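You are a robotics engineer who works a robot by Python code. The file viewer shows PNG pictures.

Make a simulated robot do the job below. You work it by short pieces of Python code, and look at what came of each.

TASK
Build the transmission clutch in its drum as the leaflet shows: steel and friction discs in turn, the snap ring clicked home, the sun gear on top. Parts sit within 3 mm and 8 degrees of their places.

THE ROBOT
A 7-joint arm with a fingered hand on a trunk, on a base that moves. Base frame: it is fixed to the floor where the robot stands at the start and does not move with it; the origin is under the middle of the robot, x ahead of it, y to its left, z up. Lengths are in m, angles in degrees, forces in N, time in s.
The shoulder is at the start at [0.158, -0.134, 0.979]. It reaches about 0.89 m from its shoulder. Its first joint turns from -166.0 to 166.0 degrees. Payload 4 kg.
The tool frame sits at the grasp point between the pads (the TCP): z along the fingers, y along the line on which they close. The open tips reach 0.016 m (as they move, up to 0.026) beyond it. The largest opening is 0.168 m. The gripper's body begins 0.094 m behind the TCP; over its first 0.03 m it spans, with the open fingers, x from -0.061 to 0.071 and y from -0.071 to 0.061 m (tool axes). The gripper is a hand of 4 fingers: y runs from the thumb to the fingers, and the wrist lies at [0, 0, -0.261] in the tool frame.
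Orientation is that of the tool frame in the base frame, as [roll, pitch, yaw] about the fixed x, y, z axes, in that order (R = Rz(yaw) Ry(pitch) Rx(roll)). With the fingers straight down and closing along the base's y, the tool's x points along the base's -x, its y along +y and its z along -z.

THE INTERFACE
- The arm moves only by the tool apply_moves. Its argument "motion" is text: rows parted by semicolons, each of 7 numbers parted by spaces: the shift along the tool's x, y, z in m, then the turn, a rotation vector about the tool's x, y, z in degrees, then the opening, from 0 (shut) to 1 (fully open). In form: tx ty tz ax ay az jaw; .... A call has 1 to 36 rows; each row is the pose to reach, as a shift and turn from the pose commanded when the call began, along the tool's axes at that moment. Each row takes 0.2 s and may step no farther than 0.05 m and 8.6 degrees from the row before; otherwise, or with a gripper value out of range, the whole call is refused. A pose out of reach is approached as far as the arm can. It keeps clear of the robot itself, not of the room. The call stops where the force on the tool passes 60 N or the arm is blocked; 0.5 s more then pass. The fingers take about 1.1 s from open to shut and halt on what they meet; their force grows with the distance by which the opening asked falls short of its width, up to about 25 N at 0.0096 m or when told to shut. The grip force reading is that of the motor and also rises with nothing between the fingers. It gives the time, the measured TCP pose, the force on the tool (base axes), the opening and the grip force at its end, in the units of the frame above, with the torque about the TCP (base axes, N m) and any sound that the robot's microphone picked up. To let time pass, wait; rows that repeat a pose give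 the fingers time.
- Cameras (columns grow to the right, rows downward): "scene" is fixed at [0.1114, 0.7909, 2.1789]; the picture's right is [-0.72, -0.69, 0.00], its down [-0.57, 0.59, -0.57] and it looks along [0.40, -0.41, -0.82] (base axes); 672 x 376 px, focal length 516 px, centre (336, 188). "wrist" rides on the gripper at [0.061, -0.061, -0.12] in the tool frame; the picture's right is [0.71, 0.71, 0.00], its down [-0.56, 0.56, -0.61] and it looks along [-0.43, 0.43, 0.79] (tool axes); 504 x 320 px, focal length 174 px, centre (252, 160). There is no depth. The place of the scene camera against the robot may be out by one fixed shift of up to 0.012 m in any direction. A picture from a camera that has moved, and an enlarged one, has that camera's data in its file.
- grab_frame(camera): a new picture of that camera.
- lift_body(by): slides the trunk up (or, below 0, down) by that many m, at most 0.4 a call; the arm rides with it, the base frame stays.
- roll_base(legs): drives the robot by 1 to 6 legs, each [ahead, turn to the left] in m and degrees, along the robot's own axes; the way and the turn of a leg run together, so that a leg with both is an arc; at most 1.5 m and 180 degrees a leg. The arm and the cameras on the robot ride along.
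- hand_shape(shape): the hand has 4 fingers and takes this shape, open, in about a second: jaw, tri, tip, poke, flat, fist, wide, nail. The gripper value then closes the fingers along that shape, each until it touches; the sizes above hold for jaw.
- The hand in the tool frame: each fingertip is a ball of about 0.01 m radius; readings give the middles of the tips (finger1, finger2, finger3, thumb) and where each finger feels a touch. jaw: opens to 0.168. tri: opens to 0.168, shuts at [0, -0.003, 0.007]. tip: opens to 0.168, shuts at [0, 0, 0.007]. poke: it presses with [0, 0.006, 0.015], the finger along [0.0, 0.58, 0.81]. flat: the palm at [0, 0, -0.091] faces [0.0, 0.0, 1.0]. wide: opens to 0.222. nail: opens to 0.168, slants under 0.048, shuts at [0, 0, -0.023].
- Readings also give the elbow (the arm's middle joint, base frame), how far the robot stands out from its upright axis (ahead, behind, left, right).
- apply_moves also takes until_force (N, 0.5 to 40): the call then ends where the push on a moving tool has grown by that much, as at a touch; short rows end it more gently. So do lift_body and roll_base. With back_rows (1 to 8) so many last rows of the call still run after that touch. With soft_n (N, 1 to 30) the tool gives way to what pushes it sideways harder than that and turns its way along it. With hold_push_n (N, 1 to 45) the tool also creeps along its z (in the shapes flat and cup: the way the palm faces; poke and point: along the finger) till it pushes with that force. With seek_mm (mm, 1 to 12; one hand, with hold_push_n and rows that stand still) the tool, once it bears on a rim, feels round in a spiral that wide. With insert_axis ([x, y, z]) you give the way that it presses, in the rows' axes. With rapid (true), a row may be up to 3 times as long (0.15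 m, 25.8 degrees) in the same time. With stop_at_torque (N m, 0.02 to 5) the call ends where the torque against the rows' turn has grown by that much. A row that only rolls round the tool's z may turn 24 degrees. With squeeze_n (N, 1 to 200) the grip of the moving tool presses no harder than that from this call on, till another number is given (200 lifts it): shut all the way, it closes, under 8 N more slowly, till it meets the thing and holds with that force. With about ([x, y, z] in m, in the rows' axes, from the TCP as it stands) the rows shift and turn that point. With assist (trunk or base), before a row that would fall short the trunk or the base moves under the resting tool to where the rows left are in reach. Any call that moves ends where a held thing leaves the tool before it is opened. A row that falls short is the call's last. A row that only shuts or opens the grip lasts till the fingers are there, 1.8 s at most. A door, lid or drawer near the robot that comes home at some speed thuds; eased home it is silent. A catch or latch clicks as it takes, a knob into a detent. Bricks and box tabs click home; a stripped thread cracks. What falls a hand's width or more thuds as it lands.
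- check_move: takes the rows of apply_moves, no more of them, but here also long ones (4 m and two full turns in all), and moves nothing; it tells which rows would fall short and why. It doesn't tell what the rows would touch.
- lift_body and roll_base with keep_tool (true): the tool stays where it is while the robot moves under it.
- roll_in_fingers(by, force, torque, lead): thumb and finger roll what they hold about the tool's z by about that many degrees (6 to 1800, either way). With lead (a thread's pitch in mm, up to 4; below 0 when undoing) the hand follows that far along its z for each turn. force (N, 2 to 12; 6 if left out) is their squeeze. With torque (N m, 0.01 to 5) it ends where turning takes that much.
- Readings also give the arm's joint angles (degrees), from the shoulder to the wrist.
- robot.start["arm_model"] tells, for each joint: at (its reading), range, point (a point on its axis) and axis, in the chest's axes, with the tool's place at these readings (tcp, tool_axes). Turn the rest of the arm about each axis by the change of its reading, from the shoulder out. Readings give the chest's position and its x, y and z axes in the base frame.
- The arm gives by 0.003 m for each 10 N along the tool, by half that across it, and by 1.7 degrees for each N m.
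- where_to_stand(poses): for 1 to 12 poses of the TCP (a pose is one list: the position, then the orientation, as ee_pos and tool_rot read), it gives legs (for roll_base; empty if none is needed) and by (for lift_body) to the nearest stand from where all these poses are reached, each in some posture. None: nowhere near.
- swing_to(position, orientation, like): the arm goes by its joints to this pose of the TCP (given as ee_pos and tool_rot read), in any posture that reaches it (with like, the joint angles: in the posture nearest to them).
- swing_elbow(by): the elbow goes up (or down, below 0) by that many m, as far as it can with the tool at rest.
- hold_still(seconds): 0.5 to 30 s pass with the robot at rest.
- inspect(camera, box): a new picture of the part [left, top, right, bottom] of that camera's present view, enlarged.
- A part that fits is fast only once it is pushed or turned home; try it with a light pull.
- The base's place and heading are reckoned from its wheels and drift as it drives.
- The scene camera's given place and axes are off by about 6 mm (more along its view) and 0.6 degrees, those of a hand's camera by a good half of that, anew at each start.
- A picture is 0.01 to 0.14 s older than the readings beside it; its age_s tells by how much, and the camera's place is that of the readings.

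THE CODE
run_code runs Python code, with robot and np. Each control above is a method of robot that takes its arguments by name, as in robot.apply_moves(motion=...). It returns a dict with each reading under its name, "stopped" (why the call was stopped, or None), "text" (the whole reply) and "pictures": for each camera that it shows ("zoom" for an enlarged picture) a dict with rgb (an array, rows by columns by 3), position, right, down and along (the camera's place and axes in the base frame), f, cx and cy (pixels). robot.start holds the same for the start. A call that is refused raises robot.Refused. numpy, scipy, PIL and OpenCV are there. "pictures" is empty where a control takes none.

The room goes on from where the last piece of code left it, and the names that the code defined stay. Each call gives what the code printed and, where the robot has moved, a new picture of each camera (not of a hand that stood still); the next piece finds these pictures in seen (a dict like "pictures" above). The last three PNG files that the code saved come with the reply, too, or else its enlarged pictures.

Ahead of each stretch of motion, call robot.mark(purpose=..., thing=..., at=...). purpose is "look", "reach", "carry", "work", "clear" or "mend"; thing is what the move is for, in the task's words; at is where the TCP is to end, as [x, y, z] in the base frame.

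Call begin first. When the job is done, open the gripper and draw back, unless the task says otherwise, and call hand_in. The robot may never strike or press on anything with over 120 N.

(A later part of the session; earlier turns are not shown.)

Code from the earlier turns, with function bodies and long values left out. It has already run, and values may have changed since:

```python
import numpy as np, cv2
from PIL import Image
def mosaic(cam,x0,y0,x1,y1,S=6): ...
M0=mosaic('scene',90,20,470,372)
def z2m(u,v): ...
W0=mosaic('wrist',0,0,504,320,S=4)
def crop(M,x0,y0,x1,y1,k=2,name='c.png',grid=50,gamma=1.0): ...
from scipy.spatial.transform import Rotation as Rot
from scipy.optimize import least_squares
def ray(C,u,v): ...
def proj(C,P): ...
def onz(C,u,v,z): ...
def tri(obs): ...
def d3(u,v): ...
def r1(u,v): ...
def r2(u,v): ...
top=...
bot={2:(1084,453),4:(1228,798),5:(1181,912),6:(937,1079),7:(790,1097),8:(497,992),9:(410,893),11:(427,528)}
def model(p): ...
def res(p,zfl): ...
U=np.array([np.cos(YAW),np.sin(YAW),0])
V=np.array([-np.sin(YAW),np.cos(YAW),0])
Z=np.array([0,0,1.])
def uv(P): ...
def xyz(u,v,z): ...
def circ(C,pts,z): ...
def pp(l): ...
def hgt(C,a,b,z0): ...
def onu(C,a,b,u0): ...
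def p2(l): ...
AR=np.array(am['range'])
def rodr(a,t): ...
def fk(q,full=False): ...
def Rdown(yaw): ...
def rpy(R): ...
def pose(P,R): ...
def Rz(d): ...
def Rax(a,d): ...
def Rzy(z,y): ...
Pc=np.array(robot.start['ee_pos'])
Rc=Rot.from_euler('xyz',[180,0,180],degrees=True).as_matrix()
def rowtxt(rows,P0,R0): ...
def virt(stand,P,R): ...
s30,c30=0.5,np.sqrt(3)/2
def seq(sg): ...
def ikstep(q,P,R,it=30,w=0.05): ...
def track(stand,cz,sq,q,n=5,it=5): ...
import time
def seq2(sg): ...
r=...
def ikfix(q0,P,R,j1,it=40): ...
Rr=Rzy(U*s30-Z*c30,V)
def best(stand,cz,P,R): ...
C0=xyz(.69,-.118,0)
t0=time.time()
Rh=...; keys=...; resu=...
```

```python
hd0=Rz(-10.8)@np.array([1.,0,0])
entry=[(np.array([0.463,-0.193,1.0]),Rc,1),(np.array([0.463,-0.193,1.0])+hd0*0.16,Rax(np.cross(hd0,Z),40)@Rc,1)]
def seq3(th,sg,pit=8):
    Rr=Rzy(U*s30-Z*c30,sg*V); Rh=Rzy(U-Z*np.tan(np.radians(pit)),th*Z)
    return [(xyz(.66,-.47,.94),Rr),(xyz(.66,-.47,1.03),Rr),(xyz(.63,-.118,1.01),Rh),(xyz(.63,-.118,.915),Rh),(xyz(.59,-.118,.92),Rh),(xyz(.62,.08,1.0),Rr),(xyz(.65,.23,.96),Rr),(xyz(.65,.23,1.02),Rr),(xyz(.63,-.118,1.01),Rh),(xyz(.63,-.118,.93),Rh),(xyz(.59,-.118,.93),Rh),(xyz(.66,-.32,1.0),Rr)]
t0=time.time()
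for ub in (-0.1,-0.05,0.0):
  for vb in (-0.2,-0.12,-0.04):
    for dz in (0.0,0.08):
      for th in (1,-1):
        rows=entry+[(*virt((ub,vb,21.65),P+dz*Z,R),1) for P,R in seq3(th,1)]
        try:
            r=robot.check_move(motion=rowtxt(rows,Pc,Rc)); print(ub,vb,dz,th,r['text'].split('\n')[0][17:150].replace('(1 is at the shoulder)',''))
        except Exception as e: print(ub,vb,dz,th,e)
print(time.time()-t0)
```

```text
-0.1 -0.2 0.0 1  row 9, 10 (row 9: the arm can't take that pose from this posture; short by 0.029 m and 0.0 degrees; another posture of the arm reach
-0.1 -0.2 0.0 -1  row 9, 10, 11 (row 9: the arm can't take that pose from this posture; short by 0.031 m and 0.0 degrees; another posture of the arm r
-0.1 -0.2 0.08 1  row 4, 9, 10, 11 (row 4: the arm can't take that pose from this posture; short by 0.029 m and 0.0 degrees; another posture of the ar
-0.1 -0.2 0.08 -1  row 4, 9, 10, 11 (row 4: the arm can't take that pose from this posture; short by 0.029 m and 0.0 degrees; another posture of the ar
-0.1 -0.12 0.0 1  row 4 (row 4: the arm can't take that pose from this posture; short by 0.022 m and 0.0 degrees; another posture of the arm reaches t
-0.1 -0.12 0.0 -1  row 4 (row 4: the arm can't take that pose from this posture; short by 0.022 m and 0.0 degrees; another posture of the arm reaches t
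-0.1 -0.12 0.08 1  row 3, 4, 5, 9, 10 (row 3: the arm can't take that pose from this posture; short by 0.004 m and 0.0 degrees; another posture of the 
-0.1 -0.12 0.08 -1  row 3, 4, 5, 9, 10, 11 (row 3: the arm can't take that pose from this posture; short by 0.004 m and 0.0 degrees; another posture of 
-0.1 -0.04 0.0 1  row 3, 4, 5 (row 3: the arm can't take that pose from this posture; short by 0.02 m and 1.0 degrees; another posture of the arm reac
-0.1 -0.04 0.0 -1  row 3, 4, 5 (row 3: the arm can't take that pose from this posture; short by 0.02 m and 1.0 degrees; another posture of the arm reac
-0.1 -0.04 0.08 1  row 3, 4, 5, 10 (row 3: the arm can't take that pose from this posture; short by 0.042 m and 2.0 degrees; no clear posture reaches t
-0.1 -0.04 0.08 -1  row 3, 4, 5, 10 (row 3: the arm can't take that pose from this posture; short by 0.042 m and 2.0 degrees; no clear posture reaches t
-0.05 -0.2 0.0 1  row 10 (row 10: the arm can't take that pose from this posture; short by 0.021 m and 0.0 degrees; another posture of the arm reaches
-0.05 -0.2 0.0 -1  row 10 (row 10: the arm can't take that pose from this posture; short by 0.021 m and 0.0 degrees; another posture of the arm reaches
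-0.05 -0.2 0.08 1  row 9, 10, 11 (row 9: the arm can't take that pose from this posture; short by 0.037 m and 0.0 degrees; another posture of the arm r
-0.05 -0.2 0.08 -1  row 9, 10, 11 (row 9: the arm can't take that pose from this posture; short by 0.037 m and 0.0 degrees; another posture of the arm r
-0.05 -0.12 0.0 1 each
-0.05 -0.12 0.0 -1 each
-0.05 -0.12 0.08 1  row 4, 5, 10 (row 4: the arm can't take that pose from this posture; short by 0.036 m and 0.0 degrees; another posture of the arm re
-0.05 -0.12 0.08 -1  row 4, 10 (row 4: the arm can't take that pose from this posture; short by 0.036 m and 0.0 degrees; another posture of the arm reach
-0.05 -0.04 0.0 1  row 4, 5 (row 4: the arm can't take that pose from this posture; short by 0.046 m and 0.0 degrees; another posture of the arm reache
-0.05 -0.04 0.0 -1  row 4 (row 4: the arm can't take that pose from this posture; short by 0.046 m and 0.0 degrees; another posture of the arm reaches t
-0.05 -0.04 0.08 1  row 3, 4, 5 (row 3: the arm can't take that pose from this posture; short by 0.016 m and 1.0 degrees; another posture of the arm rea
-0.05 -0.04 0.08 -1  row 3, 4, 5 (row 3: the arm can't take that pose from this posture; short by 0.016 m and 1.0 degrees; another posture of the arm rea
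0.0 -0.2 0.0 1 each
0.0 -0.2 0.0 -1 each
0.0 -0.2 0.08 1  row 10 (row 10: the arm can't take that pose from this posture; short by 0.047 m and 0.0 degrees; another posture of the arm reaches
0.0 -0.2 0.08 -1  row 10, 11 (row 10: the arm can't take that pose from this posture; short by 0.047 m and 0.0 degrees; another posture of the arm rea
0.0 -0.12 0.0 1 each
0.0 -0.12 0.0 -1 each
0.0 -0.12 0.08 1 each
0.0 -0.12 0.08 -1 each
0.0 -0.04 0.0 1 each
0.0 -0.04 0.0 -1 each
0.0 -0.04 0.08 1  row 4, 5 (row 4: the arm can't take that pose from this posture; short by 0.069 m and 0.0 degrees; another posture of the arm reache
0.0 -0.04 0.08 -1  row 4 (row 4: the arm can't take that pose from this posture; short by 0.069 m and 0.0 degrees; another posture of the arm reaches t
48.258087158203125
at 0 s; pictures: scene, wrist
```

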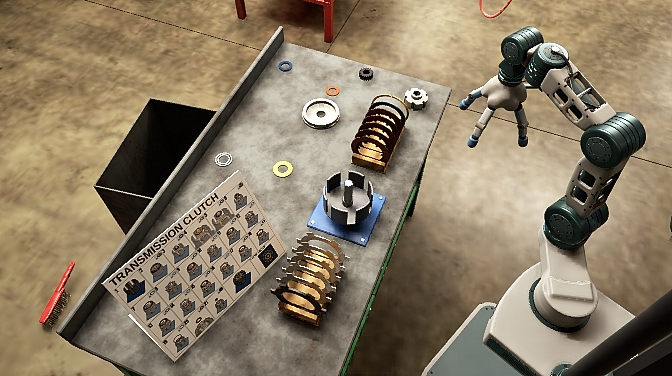

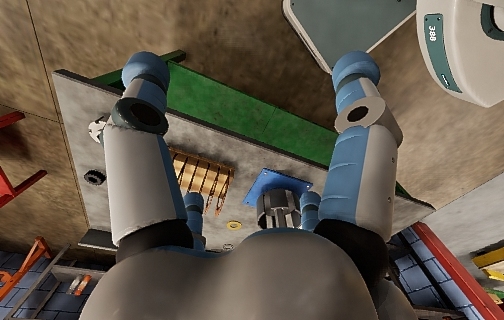

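```python
last=None
LOG=[]
def show(r,extra=()):
    global last
    last=r
    s='uv %s rpy %s F %s T %s w %s g %s q %s'%(uv(r['ee_pos']),r['tool_rot'],uv(r['wrist_force']).round(1),r['ft_torque'],r['gripper_width'],r['grip_force'],r['joint angles'])
    if r.get('stopped'): s+=' STOP '+str(r['stopped'])
    known={'stopped','text','clock','ee_pos','tool_rot','wrist_force','ft_torque','gripper_width','grip_force','shape','fingertips','joint angles','elbow','trunk travel left (down, up)','robot x, y, heading','stands out','chest position','chest axes','pictures'}
    for k_ in r:
        if k_ not in known or k_ in extra: s+=' | %s: %s'%(k_,r[k_])
    print(s)
def meas(r): return np.array(r['ee_pos']),Rot.from_euler('xyz',r['tool_rot'],degrees=True).as_matrix()
robot.mark(purpose='reach',thing='piston',at=[float(x) for x in xyz(0.738,-0.563,1.16)])
r=robot.roll_base(legs=[[0,-50.0],[0.238,0],[0.2635,71.65]]); show(r,('robot x, y, heading','chest position','chest axes','stands out'))
r=robot.lift_body(by=0.04); show(r,('chest position',))
print(uv(r['chest position']))
```

```text
uv [ 0.7432 -0.5807  1.1219] rpy [180.0, 0.0, -159.4] F [ 0.4  0.4 -1.1] T [0.02, 0.0, 0.02] w 0.1679 g 0.0 q [54.0, -43.2, -1.2, 86.3, -0.1, 95.0, -100.8] | robot x, y, heading: [0.4034, -0.2501, 20.8] | stands out: [0.569, 0.255, 0.267, 0.298] | chest position: [0.4027, -0.2507, 1.0587] | chest axes: [[0.9357, 0.3529, 0.0001], [-0.3529, 0.9357, 0.0002], [0.0, -0.0002, 1.0]]
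uv [ 0.7434 -0.581   1.1623] rpy [180.0, 0.0, -159.3] F [ 0.2 -0.3  0.9] T [0.0, 0.0, -0.01] w 0.1679 g 0.0 q [53.9, -42.9, -1.3, 86.2, 0.0, 95.1, -100.9] | chest position: [0.4018, -0.2494, 1.0983]
[ 0.2814 -0.38    1.0983]
at 8 s; pictures: scene, wrist
```

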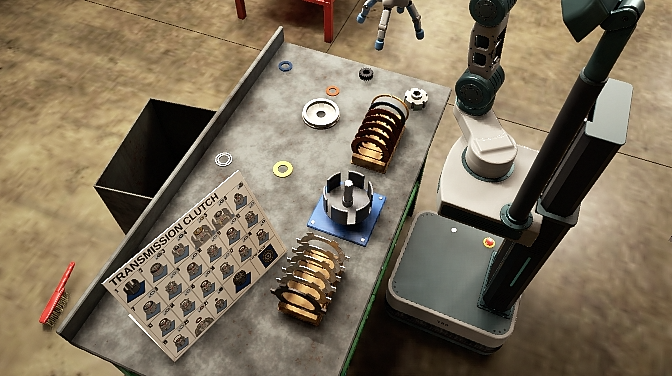

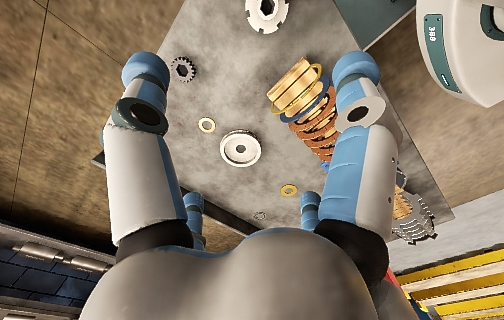

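```python
from scipy.ndimage import map_coordinates, gaussian_filter
def wview(box=(0,0,504,320),S=4):
    C=mosaic('wrist',*box,S=S); C['tool']=meas(last); return C
def sview(box,S=6):
    return mosaic('scene',*box,S=S)
def ring(c,R,a0=0,a1=360,n=None,Rm=None):
    n=n or max(6,int(abs(a1-a0)/5)); a=np.radians(np.linspace(a0,a1,n))
    e1,e2=(U,V) if Rm is None else (Rm[:,0],Rm[:,1])
    return np.asarray(c)+R*(np.outer(np.cos(a),e1)+np.outer(np.sin(a),e2))
def seg(a,b,n=8,m=0.12): 
    t=np.linspace(m,1-m,n)[:,None]; return np.asarray(a)*(1-t)+np.asarray(b)*t
def findedges(C,lines,rng):
    if 'sm' not in C: C['sm']=gaussian_filter((C['rgb']/255.)**0.7,(1,1,0)).astype(np.float32)
    ps=[proj(C,l) for l in lines]; t=np.vstack([np.gradient(p,axis=0) for p in ps]); p=np.vstack(ps)
    n=np.c_[-t[:,1],t[:,0]];n/=np.linalg.norm(n,axis=1)[:,None]+1e-9
    s=np.arange(-rng-1,rng+1.01,0.5); X=p[:,None,:]+s[None,:,None]*n[:,None,:]
    pr=np.stack([map_coordinates(C['sm'][...,c],[X[...,1]-0.5,X[...,0]-0.5],order=1,mode='nearest') for c in range(3)],-1)
    g=np.linalg.norm(np.gradient(pr,axis=1),axis=2); gw=g*np.exp(-0.5*(s/(rng*1.0))**2)
    i=np.argmax(gw[:,1:-1],1)+1; a=np.arange(len(p)); d=g[a,i-1]-2*g[a,i]+g[a,i+1]
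    off=np.clip(0.5*(g[a,i-1]-g[a,i+1])/np.where(np.abs(d)<1e-9,1,d),-1,1)
    m=p+(s[i]+off*0.5)[:,None]*n; w=np.clip(g[a,i]/0.03,0,1)*(g[a,i]>0.006)
    H,W=C['rgb'].shape[:2]; w=w*(m[:,0]>2)*(m[:,0]<W-2)*(m[:,1]>2)*(m[:,1]<H-2)
    return m,n,w
def fit(views,model,p0,rngs=(12,6,3,2),prior=None,verbose=True):
    # model(p,i)-> list of polylines for view i
    p=np.array(p0,float)
    for rg in rngs:
        E=[findedges(C,model(p,i),rg) for i,C in enumerate(views)]
        def res(x):
            o=[(((proj(C,np.vstack(model(x,i)))-E[i][0])*E[i][1]).sum(1)*E[i][2]) for i,C in enumerate(views)]
            if prior is not None: o.append((x-np.array(p0))/np.array(prior))
            return np.concatenate(o)
        s=least_squares(res,p,loss='cauchy',f_scale=max(0.6,rg/4),x_scale='jac'); p=s.x
    if verbose:
        w=np.concatenate([e[2] for e in E]); f=np.abs(s.fun[:len(w)])[w>0.2]; print('  fit n=%d/%d med=%.2f inl=%.2f'%(len(f),len(w),np.median(f),(f<1).mean()))
    return p
def overlay(C,lines,name='o.png',box=None,k=None,gamma=0.8,pad=40,maxs=900,col=(0,255,0)):
    ps=[proj(C,l) for l in lines];H,W=C['rgb'].shape[:2]
    if box is None:
        a=np.vstack(ps); box=[max(0,int(a[:,0].min()-pad)),max(0,int(a[:,1].min()-pad)),min(W,int(a[:,0].max()+pad)),min(H,int(a[:,1].max()+pad))]
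    x0,y0,x1,y1=box; k=k or min(3,maxs/max(x1-x0,y1-y0))
    im=(255*(C['rgb'][y0:y1,x0:x1]/255.)**gamma).astype(np.uint8); im=cv2.resize(im,None,fx=k,fy=k,interpolation=cv2.INTER_CUBIC if k>1 else cv2.INTER_AREA).copy()
    for p in ps:
        for q_ in p: cv2.circle(im,(int(((q_[0]-x0)*k-0.5)*16),int(((q_[1]-y0)*k-0.5)*16)),14,col,-1,cv2.LINE_AA,4)
    if name: Image.fromarray(im).save(name)
    return im
def side(ims,name='o.png'):
    h=max(i.shape[0] for i in ims); Image.fromarray(np.hstack([np.pad(i,((0,h-i.shape[0]),(0,4),(0,0))) for i in ims])).save(name)
W1=wview()
def camintool(C): P,R=C['tool']; return R.T@(C['position']-P),R.T@np.c_[C['right'],C['down'],C['along']]
W0['tool']=meas(robot.start)
print(camintool(W0),camintool(W1),sep='\n')
PARTS={'piston':(0.925,-0.4595,.842,[.0638,.0526]),'orange':(0.933,-0.5866,.824,[.0244,.015]),'yellow':(0.9464,-0.1905,.824,[.0326,.017]),'bearing':(1.146,-0.1524,.824,[.0284,.0167]),'blue':(1.1504,-0.6396,.828,[.0264,.0172]),'gear':(0.8456,-0.7054,.842,[.0267]),'hub':(0.632,-0.641,.866,[.0202])}
overlay(W1,[ring(xyz(*p[:3]),R,n=24) for p in PARTS.values() for R in p[3]],box=[600,0,1500,950],k=1.2);
```

```text
(array([ 0.0586, -0.0616, -0.119 ]), array([[ 0.7077, -0.558 , -0.4335],
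       [ 0.7065,  0.558 ,  0.4352],
       [-0.0009, -0.6142,  0.7892]]))
(array([ 0.0619, -0.0618, -0.1206]), array([[ 0.7071, -0.5584, -0.4338],
       [ 0.707 ,  0.5574,  0.4353],
       [-0.0012, -0.6144,  0.789 ]]))
at 8 s; pictures: o.png
```

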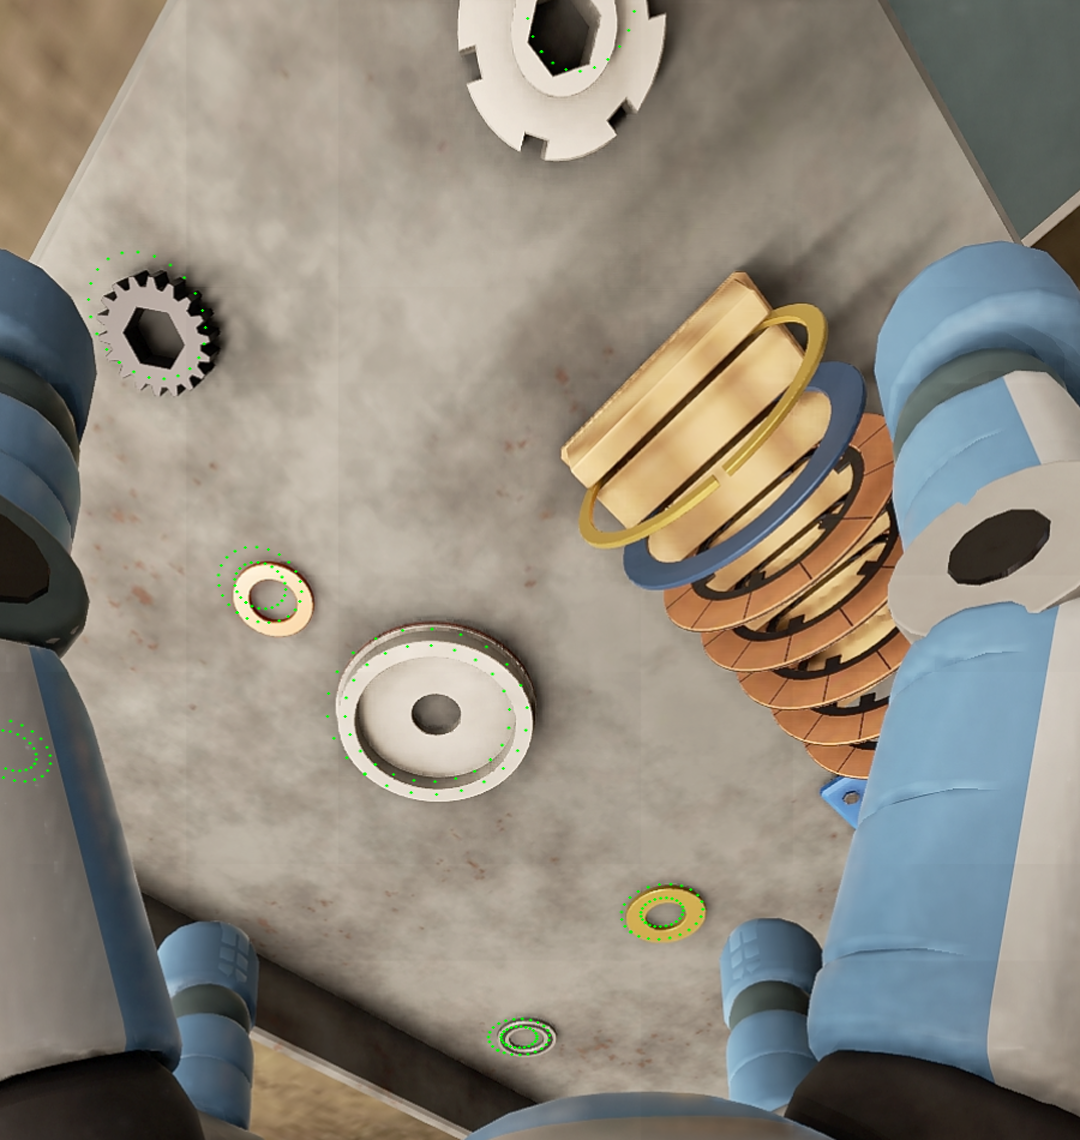

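```python
def dirv(a): return Rz(a)@U
def Rv(a): return Rzy(-Z,dirv(a))
def plan(wps,v=0.04,w=7.5,blend=0.04,start=None,acc=2.0,slow_end=None):
    # wps: (P,R,jaw); smooth blended path from the commanded pose
    pts=[start or (Pc,Rc,Jc)]+list(wps)
    def lerp(a,b,t): return (a[0]+(b[0]-a[0])*t,Rot.from_rotvec(Rot.from_matrix(b[1]@a[1].T).as_rotvec()*t).as_matrix()@a[1],a[2]+(b[2]-a[2])*t)
    def dist(a,b): return max(np.linalg.norm(a[0]-b[0])/v,np.degrees(Rot.from_matrix(b[1]@a[1].T).magnitude())/w,abs(a[2]-b[2])/0.25,1e-6)
    L=[dist(pts[i],pts[i+1]) for i in range(len(pts)-1)]
    bl=blend if np.iterable(blend) else [blend]*(len(pts)-2)
    dense=[pts[0]];cur=pts[0]
    for i in range(1,len(pts)):
        if i<len(pts)-1:
            b=bl[i-1]/v; a_=lerp(pts[i],pts[i-1],min(0.5,b/L[i-1])); c_=lerp(pts[i],pts[i+1],min(0.5,b/L[i]))
            dense+=[lerp(cur,a_,t) for t in np.linspace(0,1,16)[1:]]
            dense+=[lerp(lerp(a_,pts[i],t),lerp(pts[i],c_,t),t) for t in np.linspace(0,1,12)[1:]]; cur=c_
        else: dense+=[lerp(cur,pts[i],t) for t in np.linspace(0,1,16)[1:]]
    s=np.r_[0,np.cumsum([dist(dense[i],dense[i+1]) for i in range(len(dense)-1)])];T=s[-1]
    n=1
    while True:
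        sp=np.minimum(1,np.minimum((np.arange(n)+1)/(acc+0.5),(n-np.arange(n))/((slow_end or acc)+1.0)))
        if sp.sum()>=T: break
        n+=1
    st=np.cumsum(sp)/sp.sum()*T;rows=[]
    for x in st:
        i=min(np.searchsorted(s,x,side='right')-1,len(dense)-2); rows.append(lerp(dense[i],dense[i+1],min(1,(x-s[i])/(s[i+1]-s[i]))))
    return rows
CAMT=[]
def run(rows,quiet=False,**kw):
    global Pc,Rc,Jc,last
    for i in range(0,len(rows),36):
        ch=rows[i:i+36]
        r=robot.apply_moves(motion=rowtxt(ch,Pc,Rc),**kw); last=r
        Jc=ch[-1][2]
        if r['stopped'] or any(k_ in kw for k_ in('soft_n','hold_push_n')):
            Pc,Rc=tcp(r); 
            if r['stopped']: break
        else: Pc,Rc=ch[-1][0].copy(),ch[-1][1].copy()
    if not quiet:
        show(r); P,R=tcp(r); print('   cam-tcp',uv(P),'err mm',(uv(P-rows[-1][0])*1000).round(1),'deg',uv(Rot.from_matrix(R@rows[-1][1].T).as_rotvec(degrees=True)).round(2))
    return r
def campose(C): 
    R=np.c_[C['right'],C['down'],C['along']]; return np.array(C['position']),Rot.from_matrix(R).as_matrix()
CO=np.array([0.0605,-0.0617,-0.1198]);CR=Rot.from_matrix((camintool(W0)[1]+camintool(W1)[1])/2).as_matrix()
def tcp(r):
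    C=r['pictures'].get('wrist') if r.get('pictures') else None
    if C is None: C=robot.grab_frame(camera='wrist')['pictures']['wrist']
    p,Rk=campose(C);R=Rk@CR.T; P0,R0=meas(r); CAMT.append(np.r_[R0.T@(p-P0),Rot.from_matrix(R0.T@Rk@CR.T).as_rotvec(degrees=True)])
    return p-R@CO,R
def go(wps,v=0.04,w=7.5,blend=0.04,acc=2.0,slow_end=None,**kw): return run(plan(wps,v,w,blend,acc=acc,slow_end=slow_end),**kw)
def chk(rows):
    rows=rows if len(rows)<=36 else rows[::2]+[rows[-1]]
    print('check:',robot.check_move(motion=rowtxt(rows,Pc,Rc))['text'].split('\n')[0])
def mark(p,t,P): robot.mark(purpose=p,thing=t,at=[round(float(x),4) for x in P])
Pc,Rc=tcp(last);Jc=1.0
print(uv(Pc),rpy(Rc))
def fitring(views,c,radii,free_z=False,rngs=(25,12,6,3,2),arcs=((0,360),)):
    f=lambda p,i:[ring(xyz(p[0],p[1],p[2] if free_z else c[2]),R,*a) for R in radii for a in arcs]
    p=fit(views,f,c if free_z else c[:2],rngs); return (p if free_z else np.r_[p,c[2]])
pis=uv(onz(W1,600+436/1.2,720/1.2,.842)); print(pis)
mark('reach','piston',xyz(pis[0],pis[1],0.845))
r=robot.hand_shape(shape='tip'); show(r,('fingertips',))
rows=plan([(xyz(pis[0],pis[1],0.91),Rv(60),0.9)]); chk(rows)
r=run(rows); print(r['fingertips'])
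```

```text
[ 0.7419 -0.5811  1.1631] [ 179.9889   -0.0012 -159.3196]
[ 0.9226 -0.4544  0.842 ]
uv [ 0.7432 -0.5811  1.1621] rpy [180.0, 0.0, -159.3] F [-0.7 -0.1  0.5] T [-0.05, -0.01, -0.04] w 0.1679 g 0.0 q [53.9, -43.0, -1.3, 86.2, 0.0, 95.0, -100.9] | fingertips: [[0.1206, 0.0001, -0.0107], [0.0002, 0.0936, 0.007], [-0.1218, 0.0001, -0.0106], [0.0, -0.0923, 0.0079]]
check: every row is in reach
uv [ 0.9244 -0.4548  0.9092] rpy [-179.8, 0.0, 171.6] F [-0.8  1.3 -0.2] T [-0.01, 0.0, 0.0] w 0.1519 g 0.1 q [32.4, -35.8, 35.5, 86.4, 0.3, 58.1, -57.7] | joints allow a turn about the tool's z of: [240.0, -120.0]
   cam-tcp [ 0.9227 -0.4545  0.9098] err mm [ 0.  -0.1 -0.2] deg [-0.21 -0.1  -0.1 ]
[[0.1243, 0.0003, -0.0133], [0.0007, 0.0848, 0.0077], [-0.1239, -0.0005, -0.0127], [0.0006, -0.0854, 0.0064]]
at 12 s; pictures: scene, wrist
```

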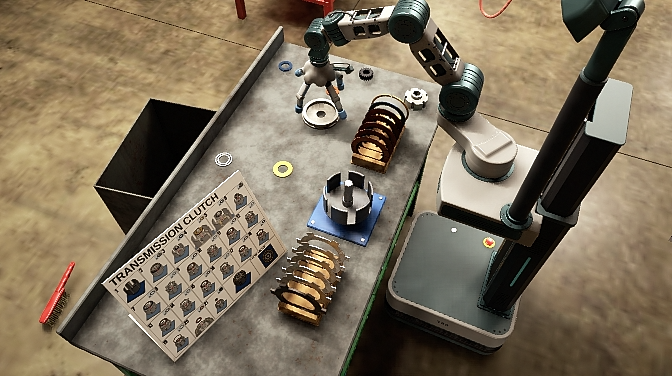

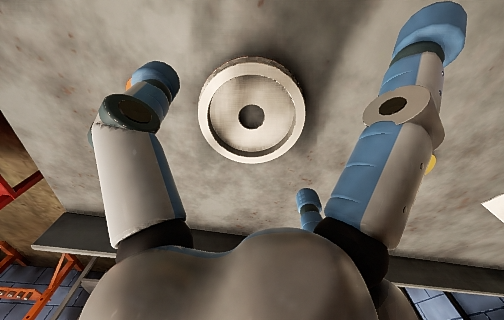

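```python
W2=wview()
def mp(p,i):
    c=xyz(p[0],p[1],p[2]); return [ring(c,p[3]),ring(c,p[4])]
p=fit([W1,W2],mp,[pis[0],pis[1],.842,.0638,.0526],rngs=(20,12,6,3,2)); print(p); pisfit=p
p2_=fit([W2],lambda q,i:mp(np.r_[q,.0638,.0526],i),p[:3]); print(p2_)
ph=fit([W2],lambda q,i:[ring(xyz(p[0],p[1],q[0]),q[1])],[.828,.0168]); print(ph)
def balls(r,C=None):
    P,R=tcp(r) if C is None else C
    return [P+R@np.array(t) for t in r['fingertips']]
def sph(C,c,R=0.01):
    d=c-C['position'];D=np.linalg.norm(d);d/=D;e1=np.cross(d,[0.1,0.3,0.9]);e1/=np.linalg.norm(e1);e2=np.cross(d,e1)
    return ring(c,R/np.sqrt(1-(R/D)**2),n=24,Rm=np.c_[e1,e2])
overlay(W2,mp(p,0)+[ring(xyz(p[0],p[1],ph[0]),ph[1])]+[sph(W2,b) for b in balls(last)],box=[450,0,1900,1000],k=0.9);
```

```text
fit n=288/288 med=0.64 inl=0.62
[ 0.9241 -0.4555  0.8475  0.0602  0.0498]
  fit n=144/144 med=0.31 inl=0.85
[ 0.9291 -0.4541  0.8367]
  fit n=72/72 med=0.24 inl=0.99
[0.834  0.0158]
at 12 s; pictures: o.png
```

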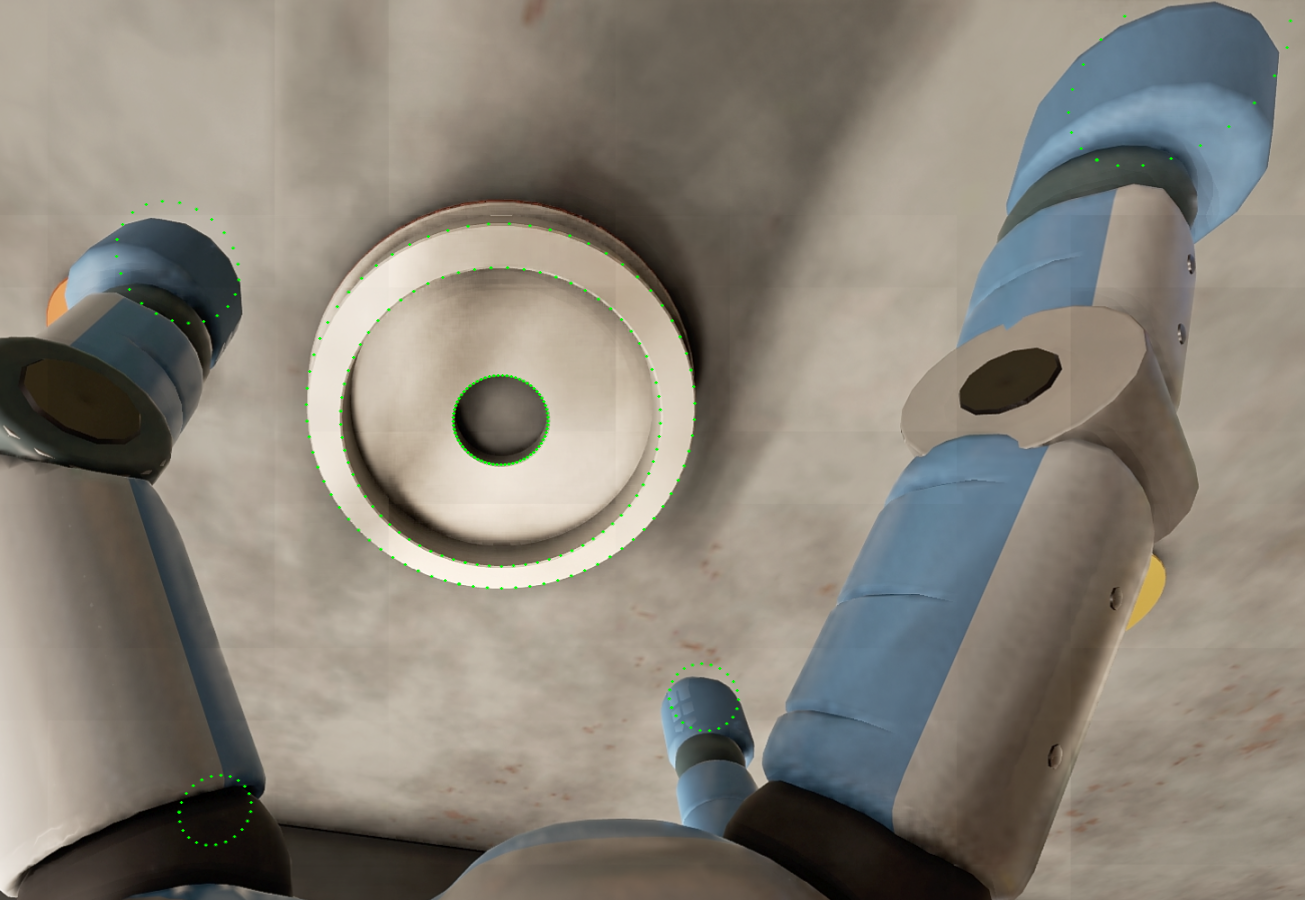

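```python
def adjW(C,m):
    # m: mount error, shift (tool axes, m) and turn (tool axes, deg)
    p,Rk=campose(C);Rt=Rk@CR.T; D=Rt@Rot.from_rotvec(m[3:6],degrees=True).as_matrix()@Rt.T; Rk=D@Rk
    o=dict(C);o.update(position=p+Rt@m[:3],right=Rk[:,0],down=Rk[:,1],along=Rk[:,2]);return o
PIV=xyz(.8,-.3,.82)
def adjS(C,m,d=(0,0,0)):
    # m: scene camera error; d: base drift (x,y,yaw about PIV)
    p,Rk=campose(C); Rk=Rot.from_rotvec(m[3:6],degrees=True).as_matrix()@Rk; p=p+m[:3]
    D=Rz(d[2]);p=PIV+D@(p-PIV)+[d[0],d[1],0];Rk=D@Rk
    o=dict(C);o.update(position=p,right=Rk[:,0],down=Rk[:,1],along=Rk[:,2]);return o
def meas_edges(C,lines,rng=2):
    m,n,w=findedges(C,lines,rng); return m,n,w
# per view fits of single rings, to get edge points
def ringobs(C,c,radii,arcs=((0,360),),rngs=(14,8,4,2)):
    p=fit([C],lambda q,i:[ring(xyz(*q[:3]),R*s,*a) for R,s in zip(radii,np.r_[1,q[3:]]) for a in arcs],list(c)+[1]*(len(radii)-1),rngs,prior=[.02,.02,.02]+[.02]*(len(radii)-1))
    return [meas_edges(C,[ring(xyz(*p[:3]),R*s,*a) for a in arcs]) for R,s in zip(radii,np.r_[1,p[3:]])],p
OBS=[]
def cpx(C,u,v,z): return uv(onz(C,u,v,z))
init1={'piston':cpx(W1,600+436/1.2,721/1.2,.842),'orange':cpx(W1,600+273/1.2,599/1.2,.824),'yellow':cpx(W1,600+666/1.2,915/1.2,.824),'bearing':cpx(W1,600+527/1.2,1037/1.2,.824)}
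ims=[]
for n in init1:
    for C,tag,c in [(M0,'S',PARTS[n][:3]),(W1,'W',init1[n])]+([(W2,'W',p2_)] if n=='piston' else []):
        E,p=ringobs(C,c,PARTS[n][3],rngs=(5,3,2)); print(n,tag,p)
        for j,e in enumerate(E): OBS.append((C,tag,n,j,e))
        if C is W1: ims.append(overlay(C,[ring(xyz(*p[:3]),R*s,n=24) for R,s in zip(PARTS[n][3],np.r_[1,p[3:]])],name=None,pad=10,maxs=450))
side(ims)
```

```text
fit n=144/144 med=0.20 inl=0.99
piston S [ 0.9246 -0.4586  0.8428  1.0034]
  fit n=144/144 med=0.19 inl=0.98
piston W [ 0.9311 -0.4479  0.8346  1.0048]
  fit n=144/144 med=0.37 inl=0.83
piston W [ 0.9293 -0.4542  0.8364  1.0056]
  fit n=144/144 med=0.12 inl=1.00
orange S [ 0.9399 -0.6029  0.8069  0.9868]
  fit n=144/144 med=0.11 inl=1.00
orange W [ 0.9453 -0.5728  0.8072  1.0051]
  fit n=144/144 med=0.12 inl=1.00
yellow S [ 0.9542 -0.2028  0.8051  1.0089]
  fit n=144/144 med=0.19 inl=1.00
yellow W [ 0.9536 -0.1739  0.8132  0.9774]
  fit n=144/144 med=0.17 inl=1.00
bearing S [ 1.1526 -0.1594  0.8124  1.0203]
  fit n=144/144 med=0.45 inl=0.78
bearing W [ 1.2063 -0.0762  0.7577  1.3508]
at 12 s; pictures: o.png
```

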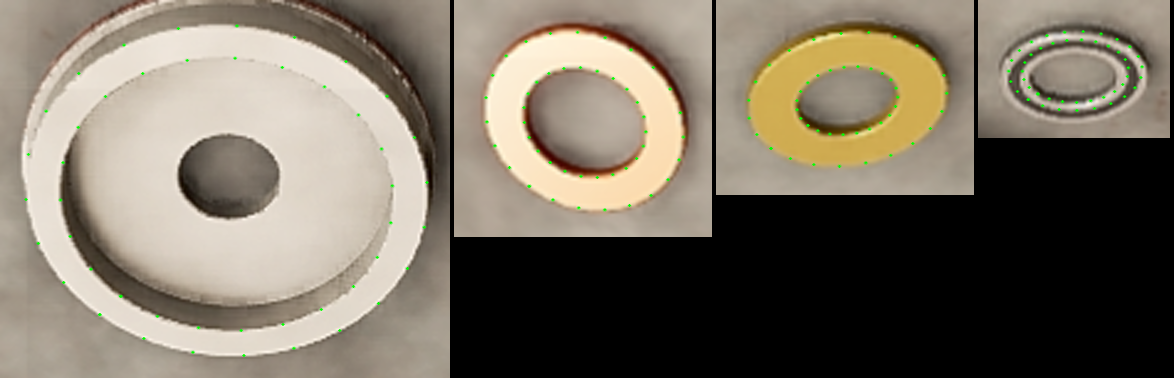

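```python
OBS=[o for o in OBS if not(o[2]=='bearing' and o[1]=='W')]
names=['piston','orange','yellow','bearing'];HT={'piston':.0215,'orange':.004,'yellow':.004,'bearing':.004}
def ba_res(x):
    mW,mS,d,zt_=x[:6],x[6:12],x[12:15],x[15];o=[]
    for C,tag,n,j,(m,nn,w) in OBS:
        i=names.index(n);q=x[16+4*i:20+4*i]
        Cc=adjW(C,mW) if tag=='W' else adjS(C,mS,d)
        o.append(((proj(Cc,ring(xyz(q[0],q[1],zt_+HT[n]),q[2+j]))-m)*nn).sum(1)*w*0.5)
    o+= [mW[:3]/.0025,mW[3:]/.25,mS[:3]/.006,mS[3:]/.4,d/np.array([.01,.01,1])]
    return np.concatenate(o)
x0=np.r_[np.zeros(15),.82,np.concatenate([[*PARTS[n][:2],*PARTS[n][3]] for n in names])]
s=least_squares(ba_res,x0,loss='soft_l1',x_scale='jac');x=s.x
cov=np.linalg.inv(s.jac.T@s.jac);sd=np.sqrt(np.diag(cov))
print('mW',x[:6],sd[:6]);print('mS',x[6:12]);print('d',x[12:15],'zt',x[15],sd[15]);print(x[16:].reshape(4,4),sd[16:20],np.median(np.abs(s.fun)))
```

```text
mW [ 0.0077 -0.0002 -0.0004  0.1624  0.0445  0.1335] [0.0025 0.0019 0.0025 0.1211 0.141  0.2402]
mS [ 0.0019 -0.0013 -0.0023  0.1635  0.4349  0.083 ]
d [ 0.0058 -0.0036  0.2824] zt 0.8165411558924841 0.0026582467990873626
[[ 0.9215 -0.4514  0.0632  0.0524]
 [ 0.93   -0.5768  0.0238  0.0146]
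 [ 0.9416 -0.1844  0.0319  0.0167]
 [ 1.1395 -0.1445  0.0279  0.0167]] [0.002  0.0019 0.0003 0.0002] 0.0900737102310806
at 12 s; pictures: none, as the robot has not moved
```

```python
def symres(mW):
    return np.array([(mW[0]+mW[1])*.707/.0006,(mW[3]-mW[4])*.707/.15,mW[5]/.15])
def ba2(x):
    r=ba_res(x); n=len(r)-15; r[:n]*=0.4; return np.r_[r,symres(x[:6])]
s=least_squares(ba2,x0,x_scale='jac');x=s.x
cov=np.linalg.inv(s.jac.T@s.jac);sd=np.sqrt(np.diag(cov))
print('mW',x[:6],sd[:6]);print('mS',x[6:12]);print('d',x[12:15],'zt',x[15],sd[15]);print(x[16:].reshape(4,4),sd[16:20],np.median(np.abs(s.fun))/.2)
i=0
for C,tag,n,j,e in OBS:
    print(n,tag,j,round(np.sqrt(np.mean((s.fun[i:i+72]/.2)**2)),2),end='; ');i+=72
print(np.array(CAMT))
```

```text
mW [ 0.0032 -0.0029 -0.0008  0.2807  0.2816  0.072 ] [0.0012 0.0012 0.0025 0.1077 0.0793 0.1195]
mS [ 0.0026 -0.0036 -0.0041  0.3218  0.3068  0.0281]
d [ 0.0073 -0.0099  0.4944] zt 0.8170275257917401 0.0028813628901491967
[[ 0.9229 -0.4558  0.063   0.0523]
 [ 0.9316 -0.5804  0.0237  0.0145]
 [ 0.9425 -0.1896  0.0318  0.0166]
 [ 1.1403 -0.1495  0.0279  0.0167]] [0.0014 0.0006 0.0004 0.0003] 0.2304584201284711
piston S 0 0.49; piston S 1 0.34; piston W 0 0.63; piston W 1 0.33; piston W 0 0.81; piston W 1 0.66; orange S 0 0.36; orange S 1 0.35; orange W 0 0.31; orange W 1 0.34; yellow S 0 0.19; yellow S 1 0.28; yellow W 0 0.27; yellow W 1 0.48; bearing S 0 0.27; bearing S 1 0.22; [[ 0.0619 -0.0618 -0.1206 -0.0111  0.0012  0.0196]
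 [ 0.0626 -0.0623 -0.1201 -0.0711 -0.1876  0.0506]
 [ 0.0626 -0.0623 -0.1201 -0.0711 -0.1876  0.0506]]
at 12 s; pictures: none, as the robot has not moved
```

```python
MW=x[:6].copy();MS=x[6:12].copy();DR=x[12:15].copy()
pis=x[16:18].copy()
R=Rv(60)
go([(xyz(*pis,0.845),R,0.9)],quiet=True)
rows=[(xyz(*pis,0.845-0.003*i),R,0.9) for i in range(1,9)]
r=run(rows,until_force=2.5); print(r['fingertips']); print(r['text'])
```

```text
uv [ 0.9242 -0.4561  0.8361] rpy [-179.9, 0.1, 171.7] F [0.  0.  1.7] T [-0.02, -0.01, -0.01] w 0.1507 g 0.1 q [32.3, -35.6, 43.9, 88.6, 0.2, 47.4, -57.9] STOP stopped in row 5: the force on the tool changed by as much as was asked; the commanded pose now lies on the row's line, as far along as the tool got | touch: [None, [0.0001, 0.0856, 0.0147], None, [-0.0004, -0.0848, 0.0146]] | joints allow a turn about the tool's z of: [240.0, -120.0] | stopped in row 5: the force on the tool changed by as much as was asked; the commanded pose now lies on the row's line, as far along as the tool got
   cam-tcp [ 0.9232 -0.4565  0.8343] err mm [ 0.4 -0.8 13.3] deg [-0.23 -0.12  0.  ]
[[0.1243, 0.0003, -0.0133], [0.0009, 0.0851, 0.0056], [-0.1239, -0.0005, -0.0127], [0.0006, -0.0854, 0.0064]]
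clock: 14.4
ee_pos: [1.0273, -0.0829, 0.8361]
tool_rot: [-179.9, 0.1, 171.7]
wrist_force: [0.0, 0.0, 1.7]
ft_torque: [-0.02, -0.01, -0.01]
gripper_width: 0.1507
grip_force: 0.1
shape: tip
fingertips: [[0.1243, 0.0003, -0.0133], [0.0009, 0.0851, 0.0056], [-0.1239, -0.0005, -0.0127], [0.0006, -0.0854, 0.0064]]
touch: [-, [0.0001, 0.0856, 0.0147], -, [-0.0004, -0.0848, 0.0146]]
joint angles: [32.3, -35.6, 43.9, 88.6, 0.2, 47.4, -57.9]
elbow: [0.811, -0.1773, 1.2646]
joints allow a turn about the tool's z of: [240.0, -120.0]
trunk travel left (down, up): [-0.583, 0.007]
robot x, y, heading: [0.4034, -0.2501, 20.8]
stands out: [0.768, 0.255, 0.267, 0.267]
chest position: [0.4017, -0.2494, 1.0983]
chest axes: [[0.9356, 0.353, 0.0001], [-0.353, 0.9356, 0.0], [-0.0001, 0.0, 1.0]]
stopped in row 5: the force on the tool changed by as much as was asked; the commanded pose now lies on the row's line, as far along as the tool got
at 14 s; pictures: scene, wrist
```

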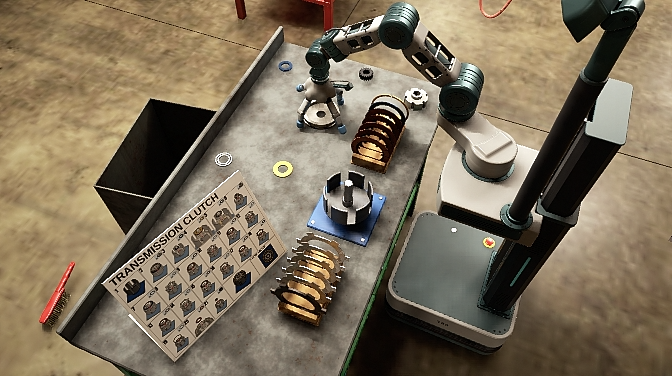

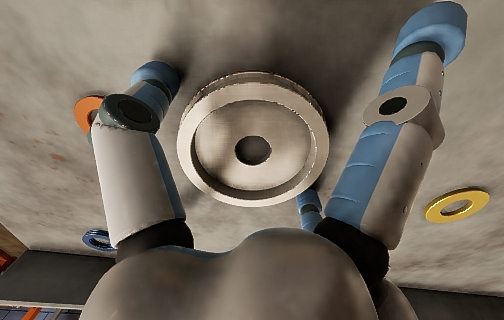

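```python
zt=0.8198
P=xyz(*pis,0.8412)
r=run([(P,R,0.86),(P,R,0.78),(P,R,0.66),(P,R,0.66)]); print(r['fingertips'])
W3=wview()
def inhand(C):
    # camera in the tool frame, corrected mount
    Cc=adjW(C,MW);p,Rk=campose(C);Rt=Rk@CR.T;Pt=p-Rt@CO;o=dict(Cc)
    o.update(position=Rt.T@(Cc['position']-Pt),right=Rt.T@Cc['right'],down=Rt.T@Cc['down'],along=Rt.T@Cc['along']);return o
def mp(p,i):
    c=xyz(p[0],p[1],p[2]); return [ring(c,.063),ring(c,.0523)]
p=fit([adjW(W3,MW)],mp,[*pis,.8415],rngs=(14,8,4,2)); print(p)
overlay(adjW(W3,MW),mp(p,0),box=[450,150,1500,1000],k=0.8);
```

```text
uv [ 0.9228 -0.454   0.8412] rpy [179.8, -0.2, 171.8] F [-0.3 -0.4  0.2] T [0.01, 0.0, 0.0] w 0.1347 g 5.2 q [32.4, -35.4, 43.0, 88.7, -0.5, 48.3, -57.6] STOP stopped in row 2: the held thing left the tool; the commanded pose is now the measured one | touch: [None, [0.0004, 0.0645, 0.0133], None, [0.0014, -0.0676, 0.0125]] | joints allow a turn about the tool's z of: [240.0, -120.0] | stopped in row 2: the held thing left the tool; the commanded pose is now the measured one
   cam-tcp [ 0.9218 -0.4555  0.8431] err mm [-1.   0.2  1.9] deg [ 0.26  0.04 -0.01]
[[0.1212, -0.0006, -0.0101], [0.0001, 0.0718, 0.0083], [-0.1214, -0.0002, -0.0093], [0.0, -0.0743, 0.0092]]
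  fit n=144/144 med=0.49 inl=0.64
[ 0.9226 -0.4569  0.8405]
at 15 s; pictures: scene, wrist, o.png
```

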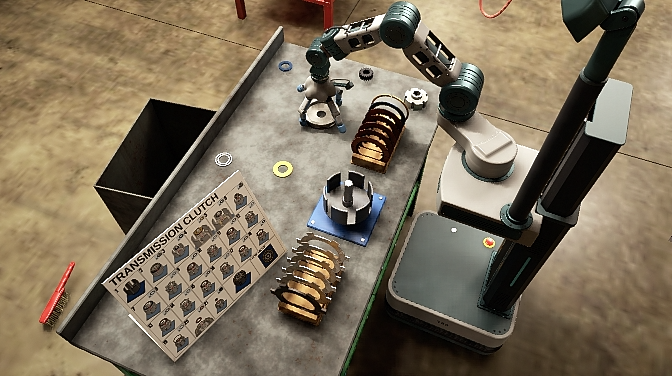

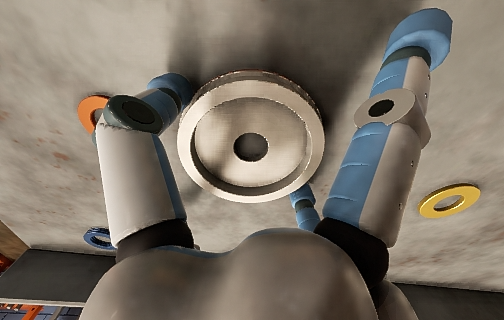

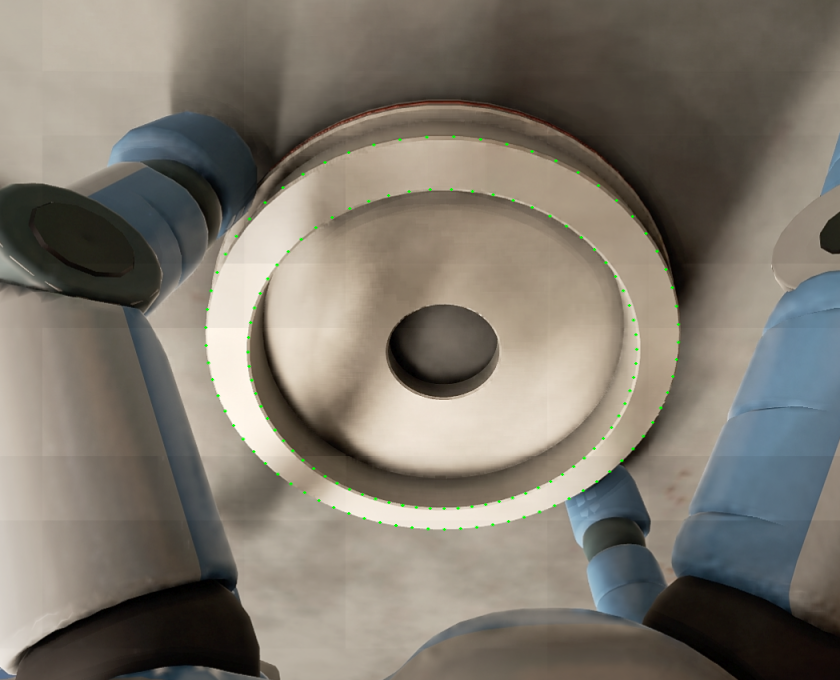

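```python
Pc=(Pc+np.array(last['ee_pos']))/2; Rc=Rv(60)
P=xyz(0.9226,-0.4560,0.8452)
r=run([(P,R,0.82),(P,R,0.82),(P,R,0.66),(P,R,0.66)]); print(r['fingertips'])
```

```text
uv [ 0.923  -0.4571  0.8445] rpy [179.6, -0.2, 171.6] F [-0.1 -1.1  0.6] T [0.09, -0.01, -0.02] w 0.1197 g 24.2 q [32.5, -35.3, 42.8, 88.6, -0.6, 48.6, -57.7] | mean force: [0.33, -0.25, 0.14] | touch: [None, [0.0007, 0.0635, 0.0071], None, [0.0012, -0.0625, 0.0057]] | joints allow a turn about the tool's z of: [240.0, -120.0]
   cam-tcp [ 0.9232 -0.456   0.8431] err mm [ 0.6 -0.  -2.1] deg [ 0.31 -0.05 -0.04]
[[0.1088, -0.0008, -0.0007], [0.0002, 0.0686, 0.0067], [-0.1091, -0.0002, -0.0009], [0.0003, -0.0686, 0.0071]]
at 17 s; pictures: scene, wrist
```

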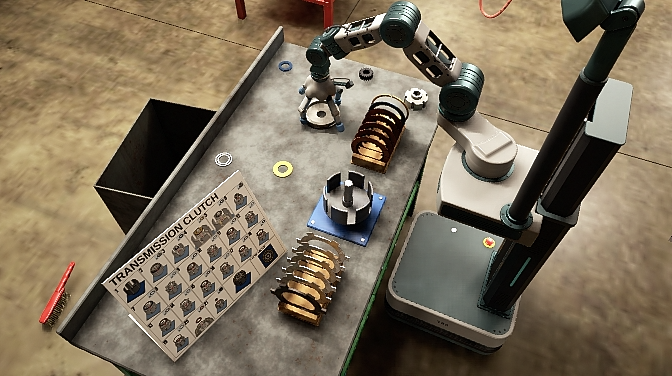

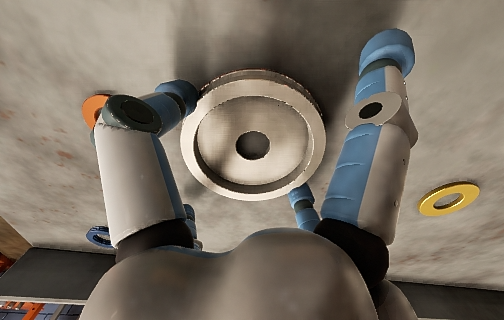

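```python
M0a=adjS(M0,MS,DR)
def resd(p):
    P=model(p); r=list((proj(M0a,P)-np.array([d3(*t) for t in top])).ravel())
    for i,t in bot.items():
        Q=P[i].copy();Q[2]=p[6]; r+=list(proj(M0a,Q)-d3(*t))
    r+=list(proj(M0a,[p[0],p[1],p[7]])-d3(814,355))
    for a,t in zip((-135,135,45),[(1394,624),(1069,1379),(169,1059)]):
        b=p[4]+np.radians(60+a); r+=list(proj(M0a,[p[0]+p[8]*np.cos(b),p[1]+p[8]*np.sin(b),zt+0.0105])-d3(*t))
    return r
s=least_squares(resd,[0.68,0.15,0.935,0.074,-0.67,0.17,.868,.973,.115]);d=s.x
print(uv([d[0],d[1],d[2]]),d[3],np.degrees(d[4])+60,np.degrees(d[5]),d[6:],np.abs(s.fun).max())
DC=uv([d[0],d[1],0])[:2];DA=np.degrees(d[4])+60-21.65
R2=Rv(60+DA)
mark('carry','piston',xyz(*DC,0.893))
rows=plan([(xyz(0.9226,-0.456,0.90),R,.66),(xyz(0.86,-0.36,1.015),R2,.66),(xyz(*DC,1.015),R2,.66)],blend=0.06); chk(rows)
r=run(rows+[rows[-1]]*2)
```

```text
[ 0.6863 -0.1193  0.9357] 0.07301647491373235 22.154984735021948 9.723907063863848 [0.8679 0.9735 0.1138] 2.1334482328404647
check: every row is in reach
uv [ 0.6871 -0.1197  1.0145] rpy [179.7, 0.1, 172.1] F [-0.4 -0.4 -4.8] T [0.01, -0.02, -0.03] w 0.1199 g 23.1 q [2.0, -59.6, 2.1, 111.8, 0.2, 65.8, -4.0] | mean force: [-0.11, 0.25, -4.03] | touch: [None, [0.0011, 0.0626, 0.0067], None, [0.0008, -0.0618, 0.0056]] | joints allow a turn about the tool's z of: [180.0, -170.0]
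   cam-tcp [ 0.6851 -0.1198  1.016 ] err mm [-1.2 -0.5  1. ] deg [ 0.19 -0.22 -0.13]
at 21 s; pictures: scene, wrist
```

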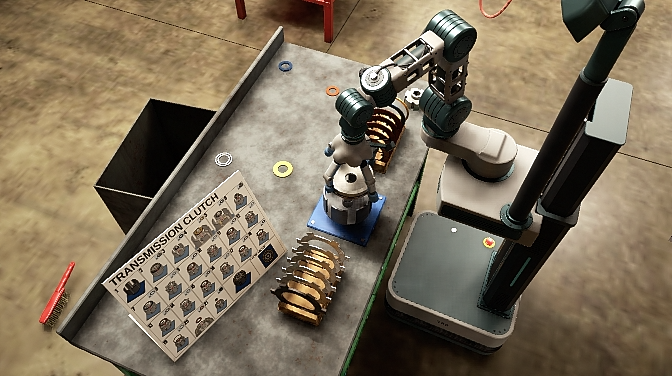

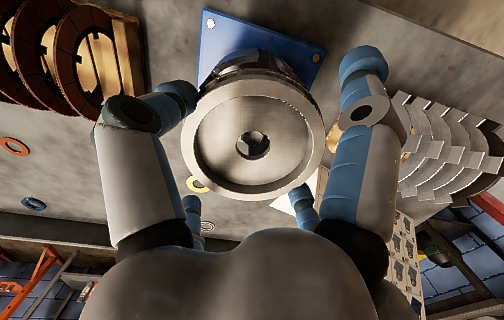

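```python
def wv(box=(0,0,504,320),S=4,at=None):
    C=mosaic('wrist',*box,S=S); P,R=at or (Pc,Rc); C['raw']=campose(C); C['tool']=(P.copy(),R.copy())
    Rk=R@Rot.from_rotvec(MW[3:],degrees=True).as_matrix()@CR
    C.update(position=P+R@(CO+MW[:3]),right=Rk[:,0],down=Rk[:,1],along=Rk[:,2]);return C
def sv(box=(270,120,420,260)): return adjS(mosaic('scene',*box,S=6),MS,DR)
RO=.0730;RI=.0680;ZTOP=.9357;ZFL=.868;ZSH=.9735;HW=9.72
def drumlines(c,da,walls=range(6),what='oe',dz=0):
    L=[]
    for i in walls:
        a0=da+60*i+HW;a1=da+60*i+60-HW
        if 'o' in what: L.append(ring(xyz(c[0],c[1],ZTOP+dz),RO,a0+2,a1-2))
        if 'i' in what: L.append(ring(xyz(c[0],c[1],ZTOP+dz),RI,a0+2,a1-2))
        if 'e' in what:
            for a in (a0,a1): L.append(seg(xyz(c[0],c[1],ZTOP+dz)+dirv(a)*RO,xyz(c[0],c[1],ZFL+dz)+dirv(a)*RO))
    return L
def bolts(c,da,dz=0): return [ring(xyz(c[0],c[1],zt+.0105+dz)+dirv(da+a)*.1138,.0055,n=10) for a in (45,135,225,315)]
W4=wv((120,0,400,240),6);S4=sv()
pl=lambda p:[ring(xyz(*p[:3]),.063),ring(xyz(*p[:3]),.0523)]
p=fit([W4],lambda p,i:pl(p),[*DC,1.012],rngs=(20,10,5,2));print('piston wrist',p)
ps=fit([S4],lambda q,i:pl([q[0],q[1],p[2]]),p[:2]);print('piston scene',ps)
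side([overlay(W4,pl(p)+drumlines(DC,DA,(2,3))+bolts(DC,DA)[1:3],None,box=[350,0,1350,700],k=1.0,gamma=.6),overlay(S4,pl([*ps,p[2]])+drumlines(DC,DA,(0,1,2)),None,maxs=700)])
```

```text
fit n=141/144 med=0.94 inl=0.54
piston wrist [ 0.6865 -0.1189  1.0094]
  fit n=100/144 med=0.64 inl=0.64
piston scene [ 0.6826 -0.1221]
at 21 s; pictures: o.png
```

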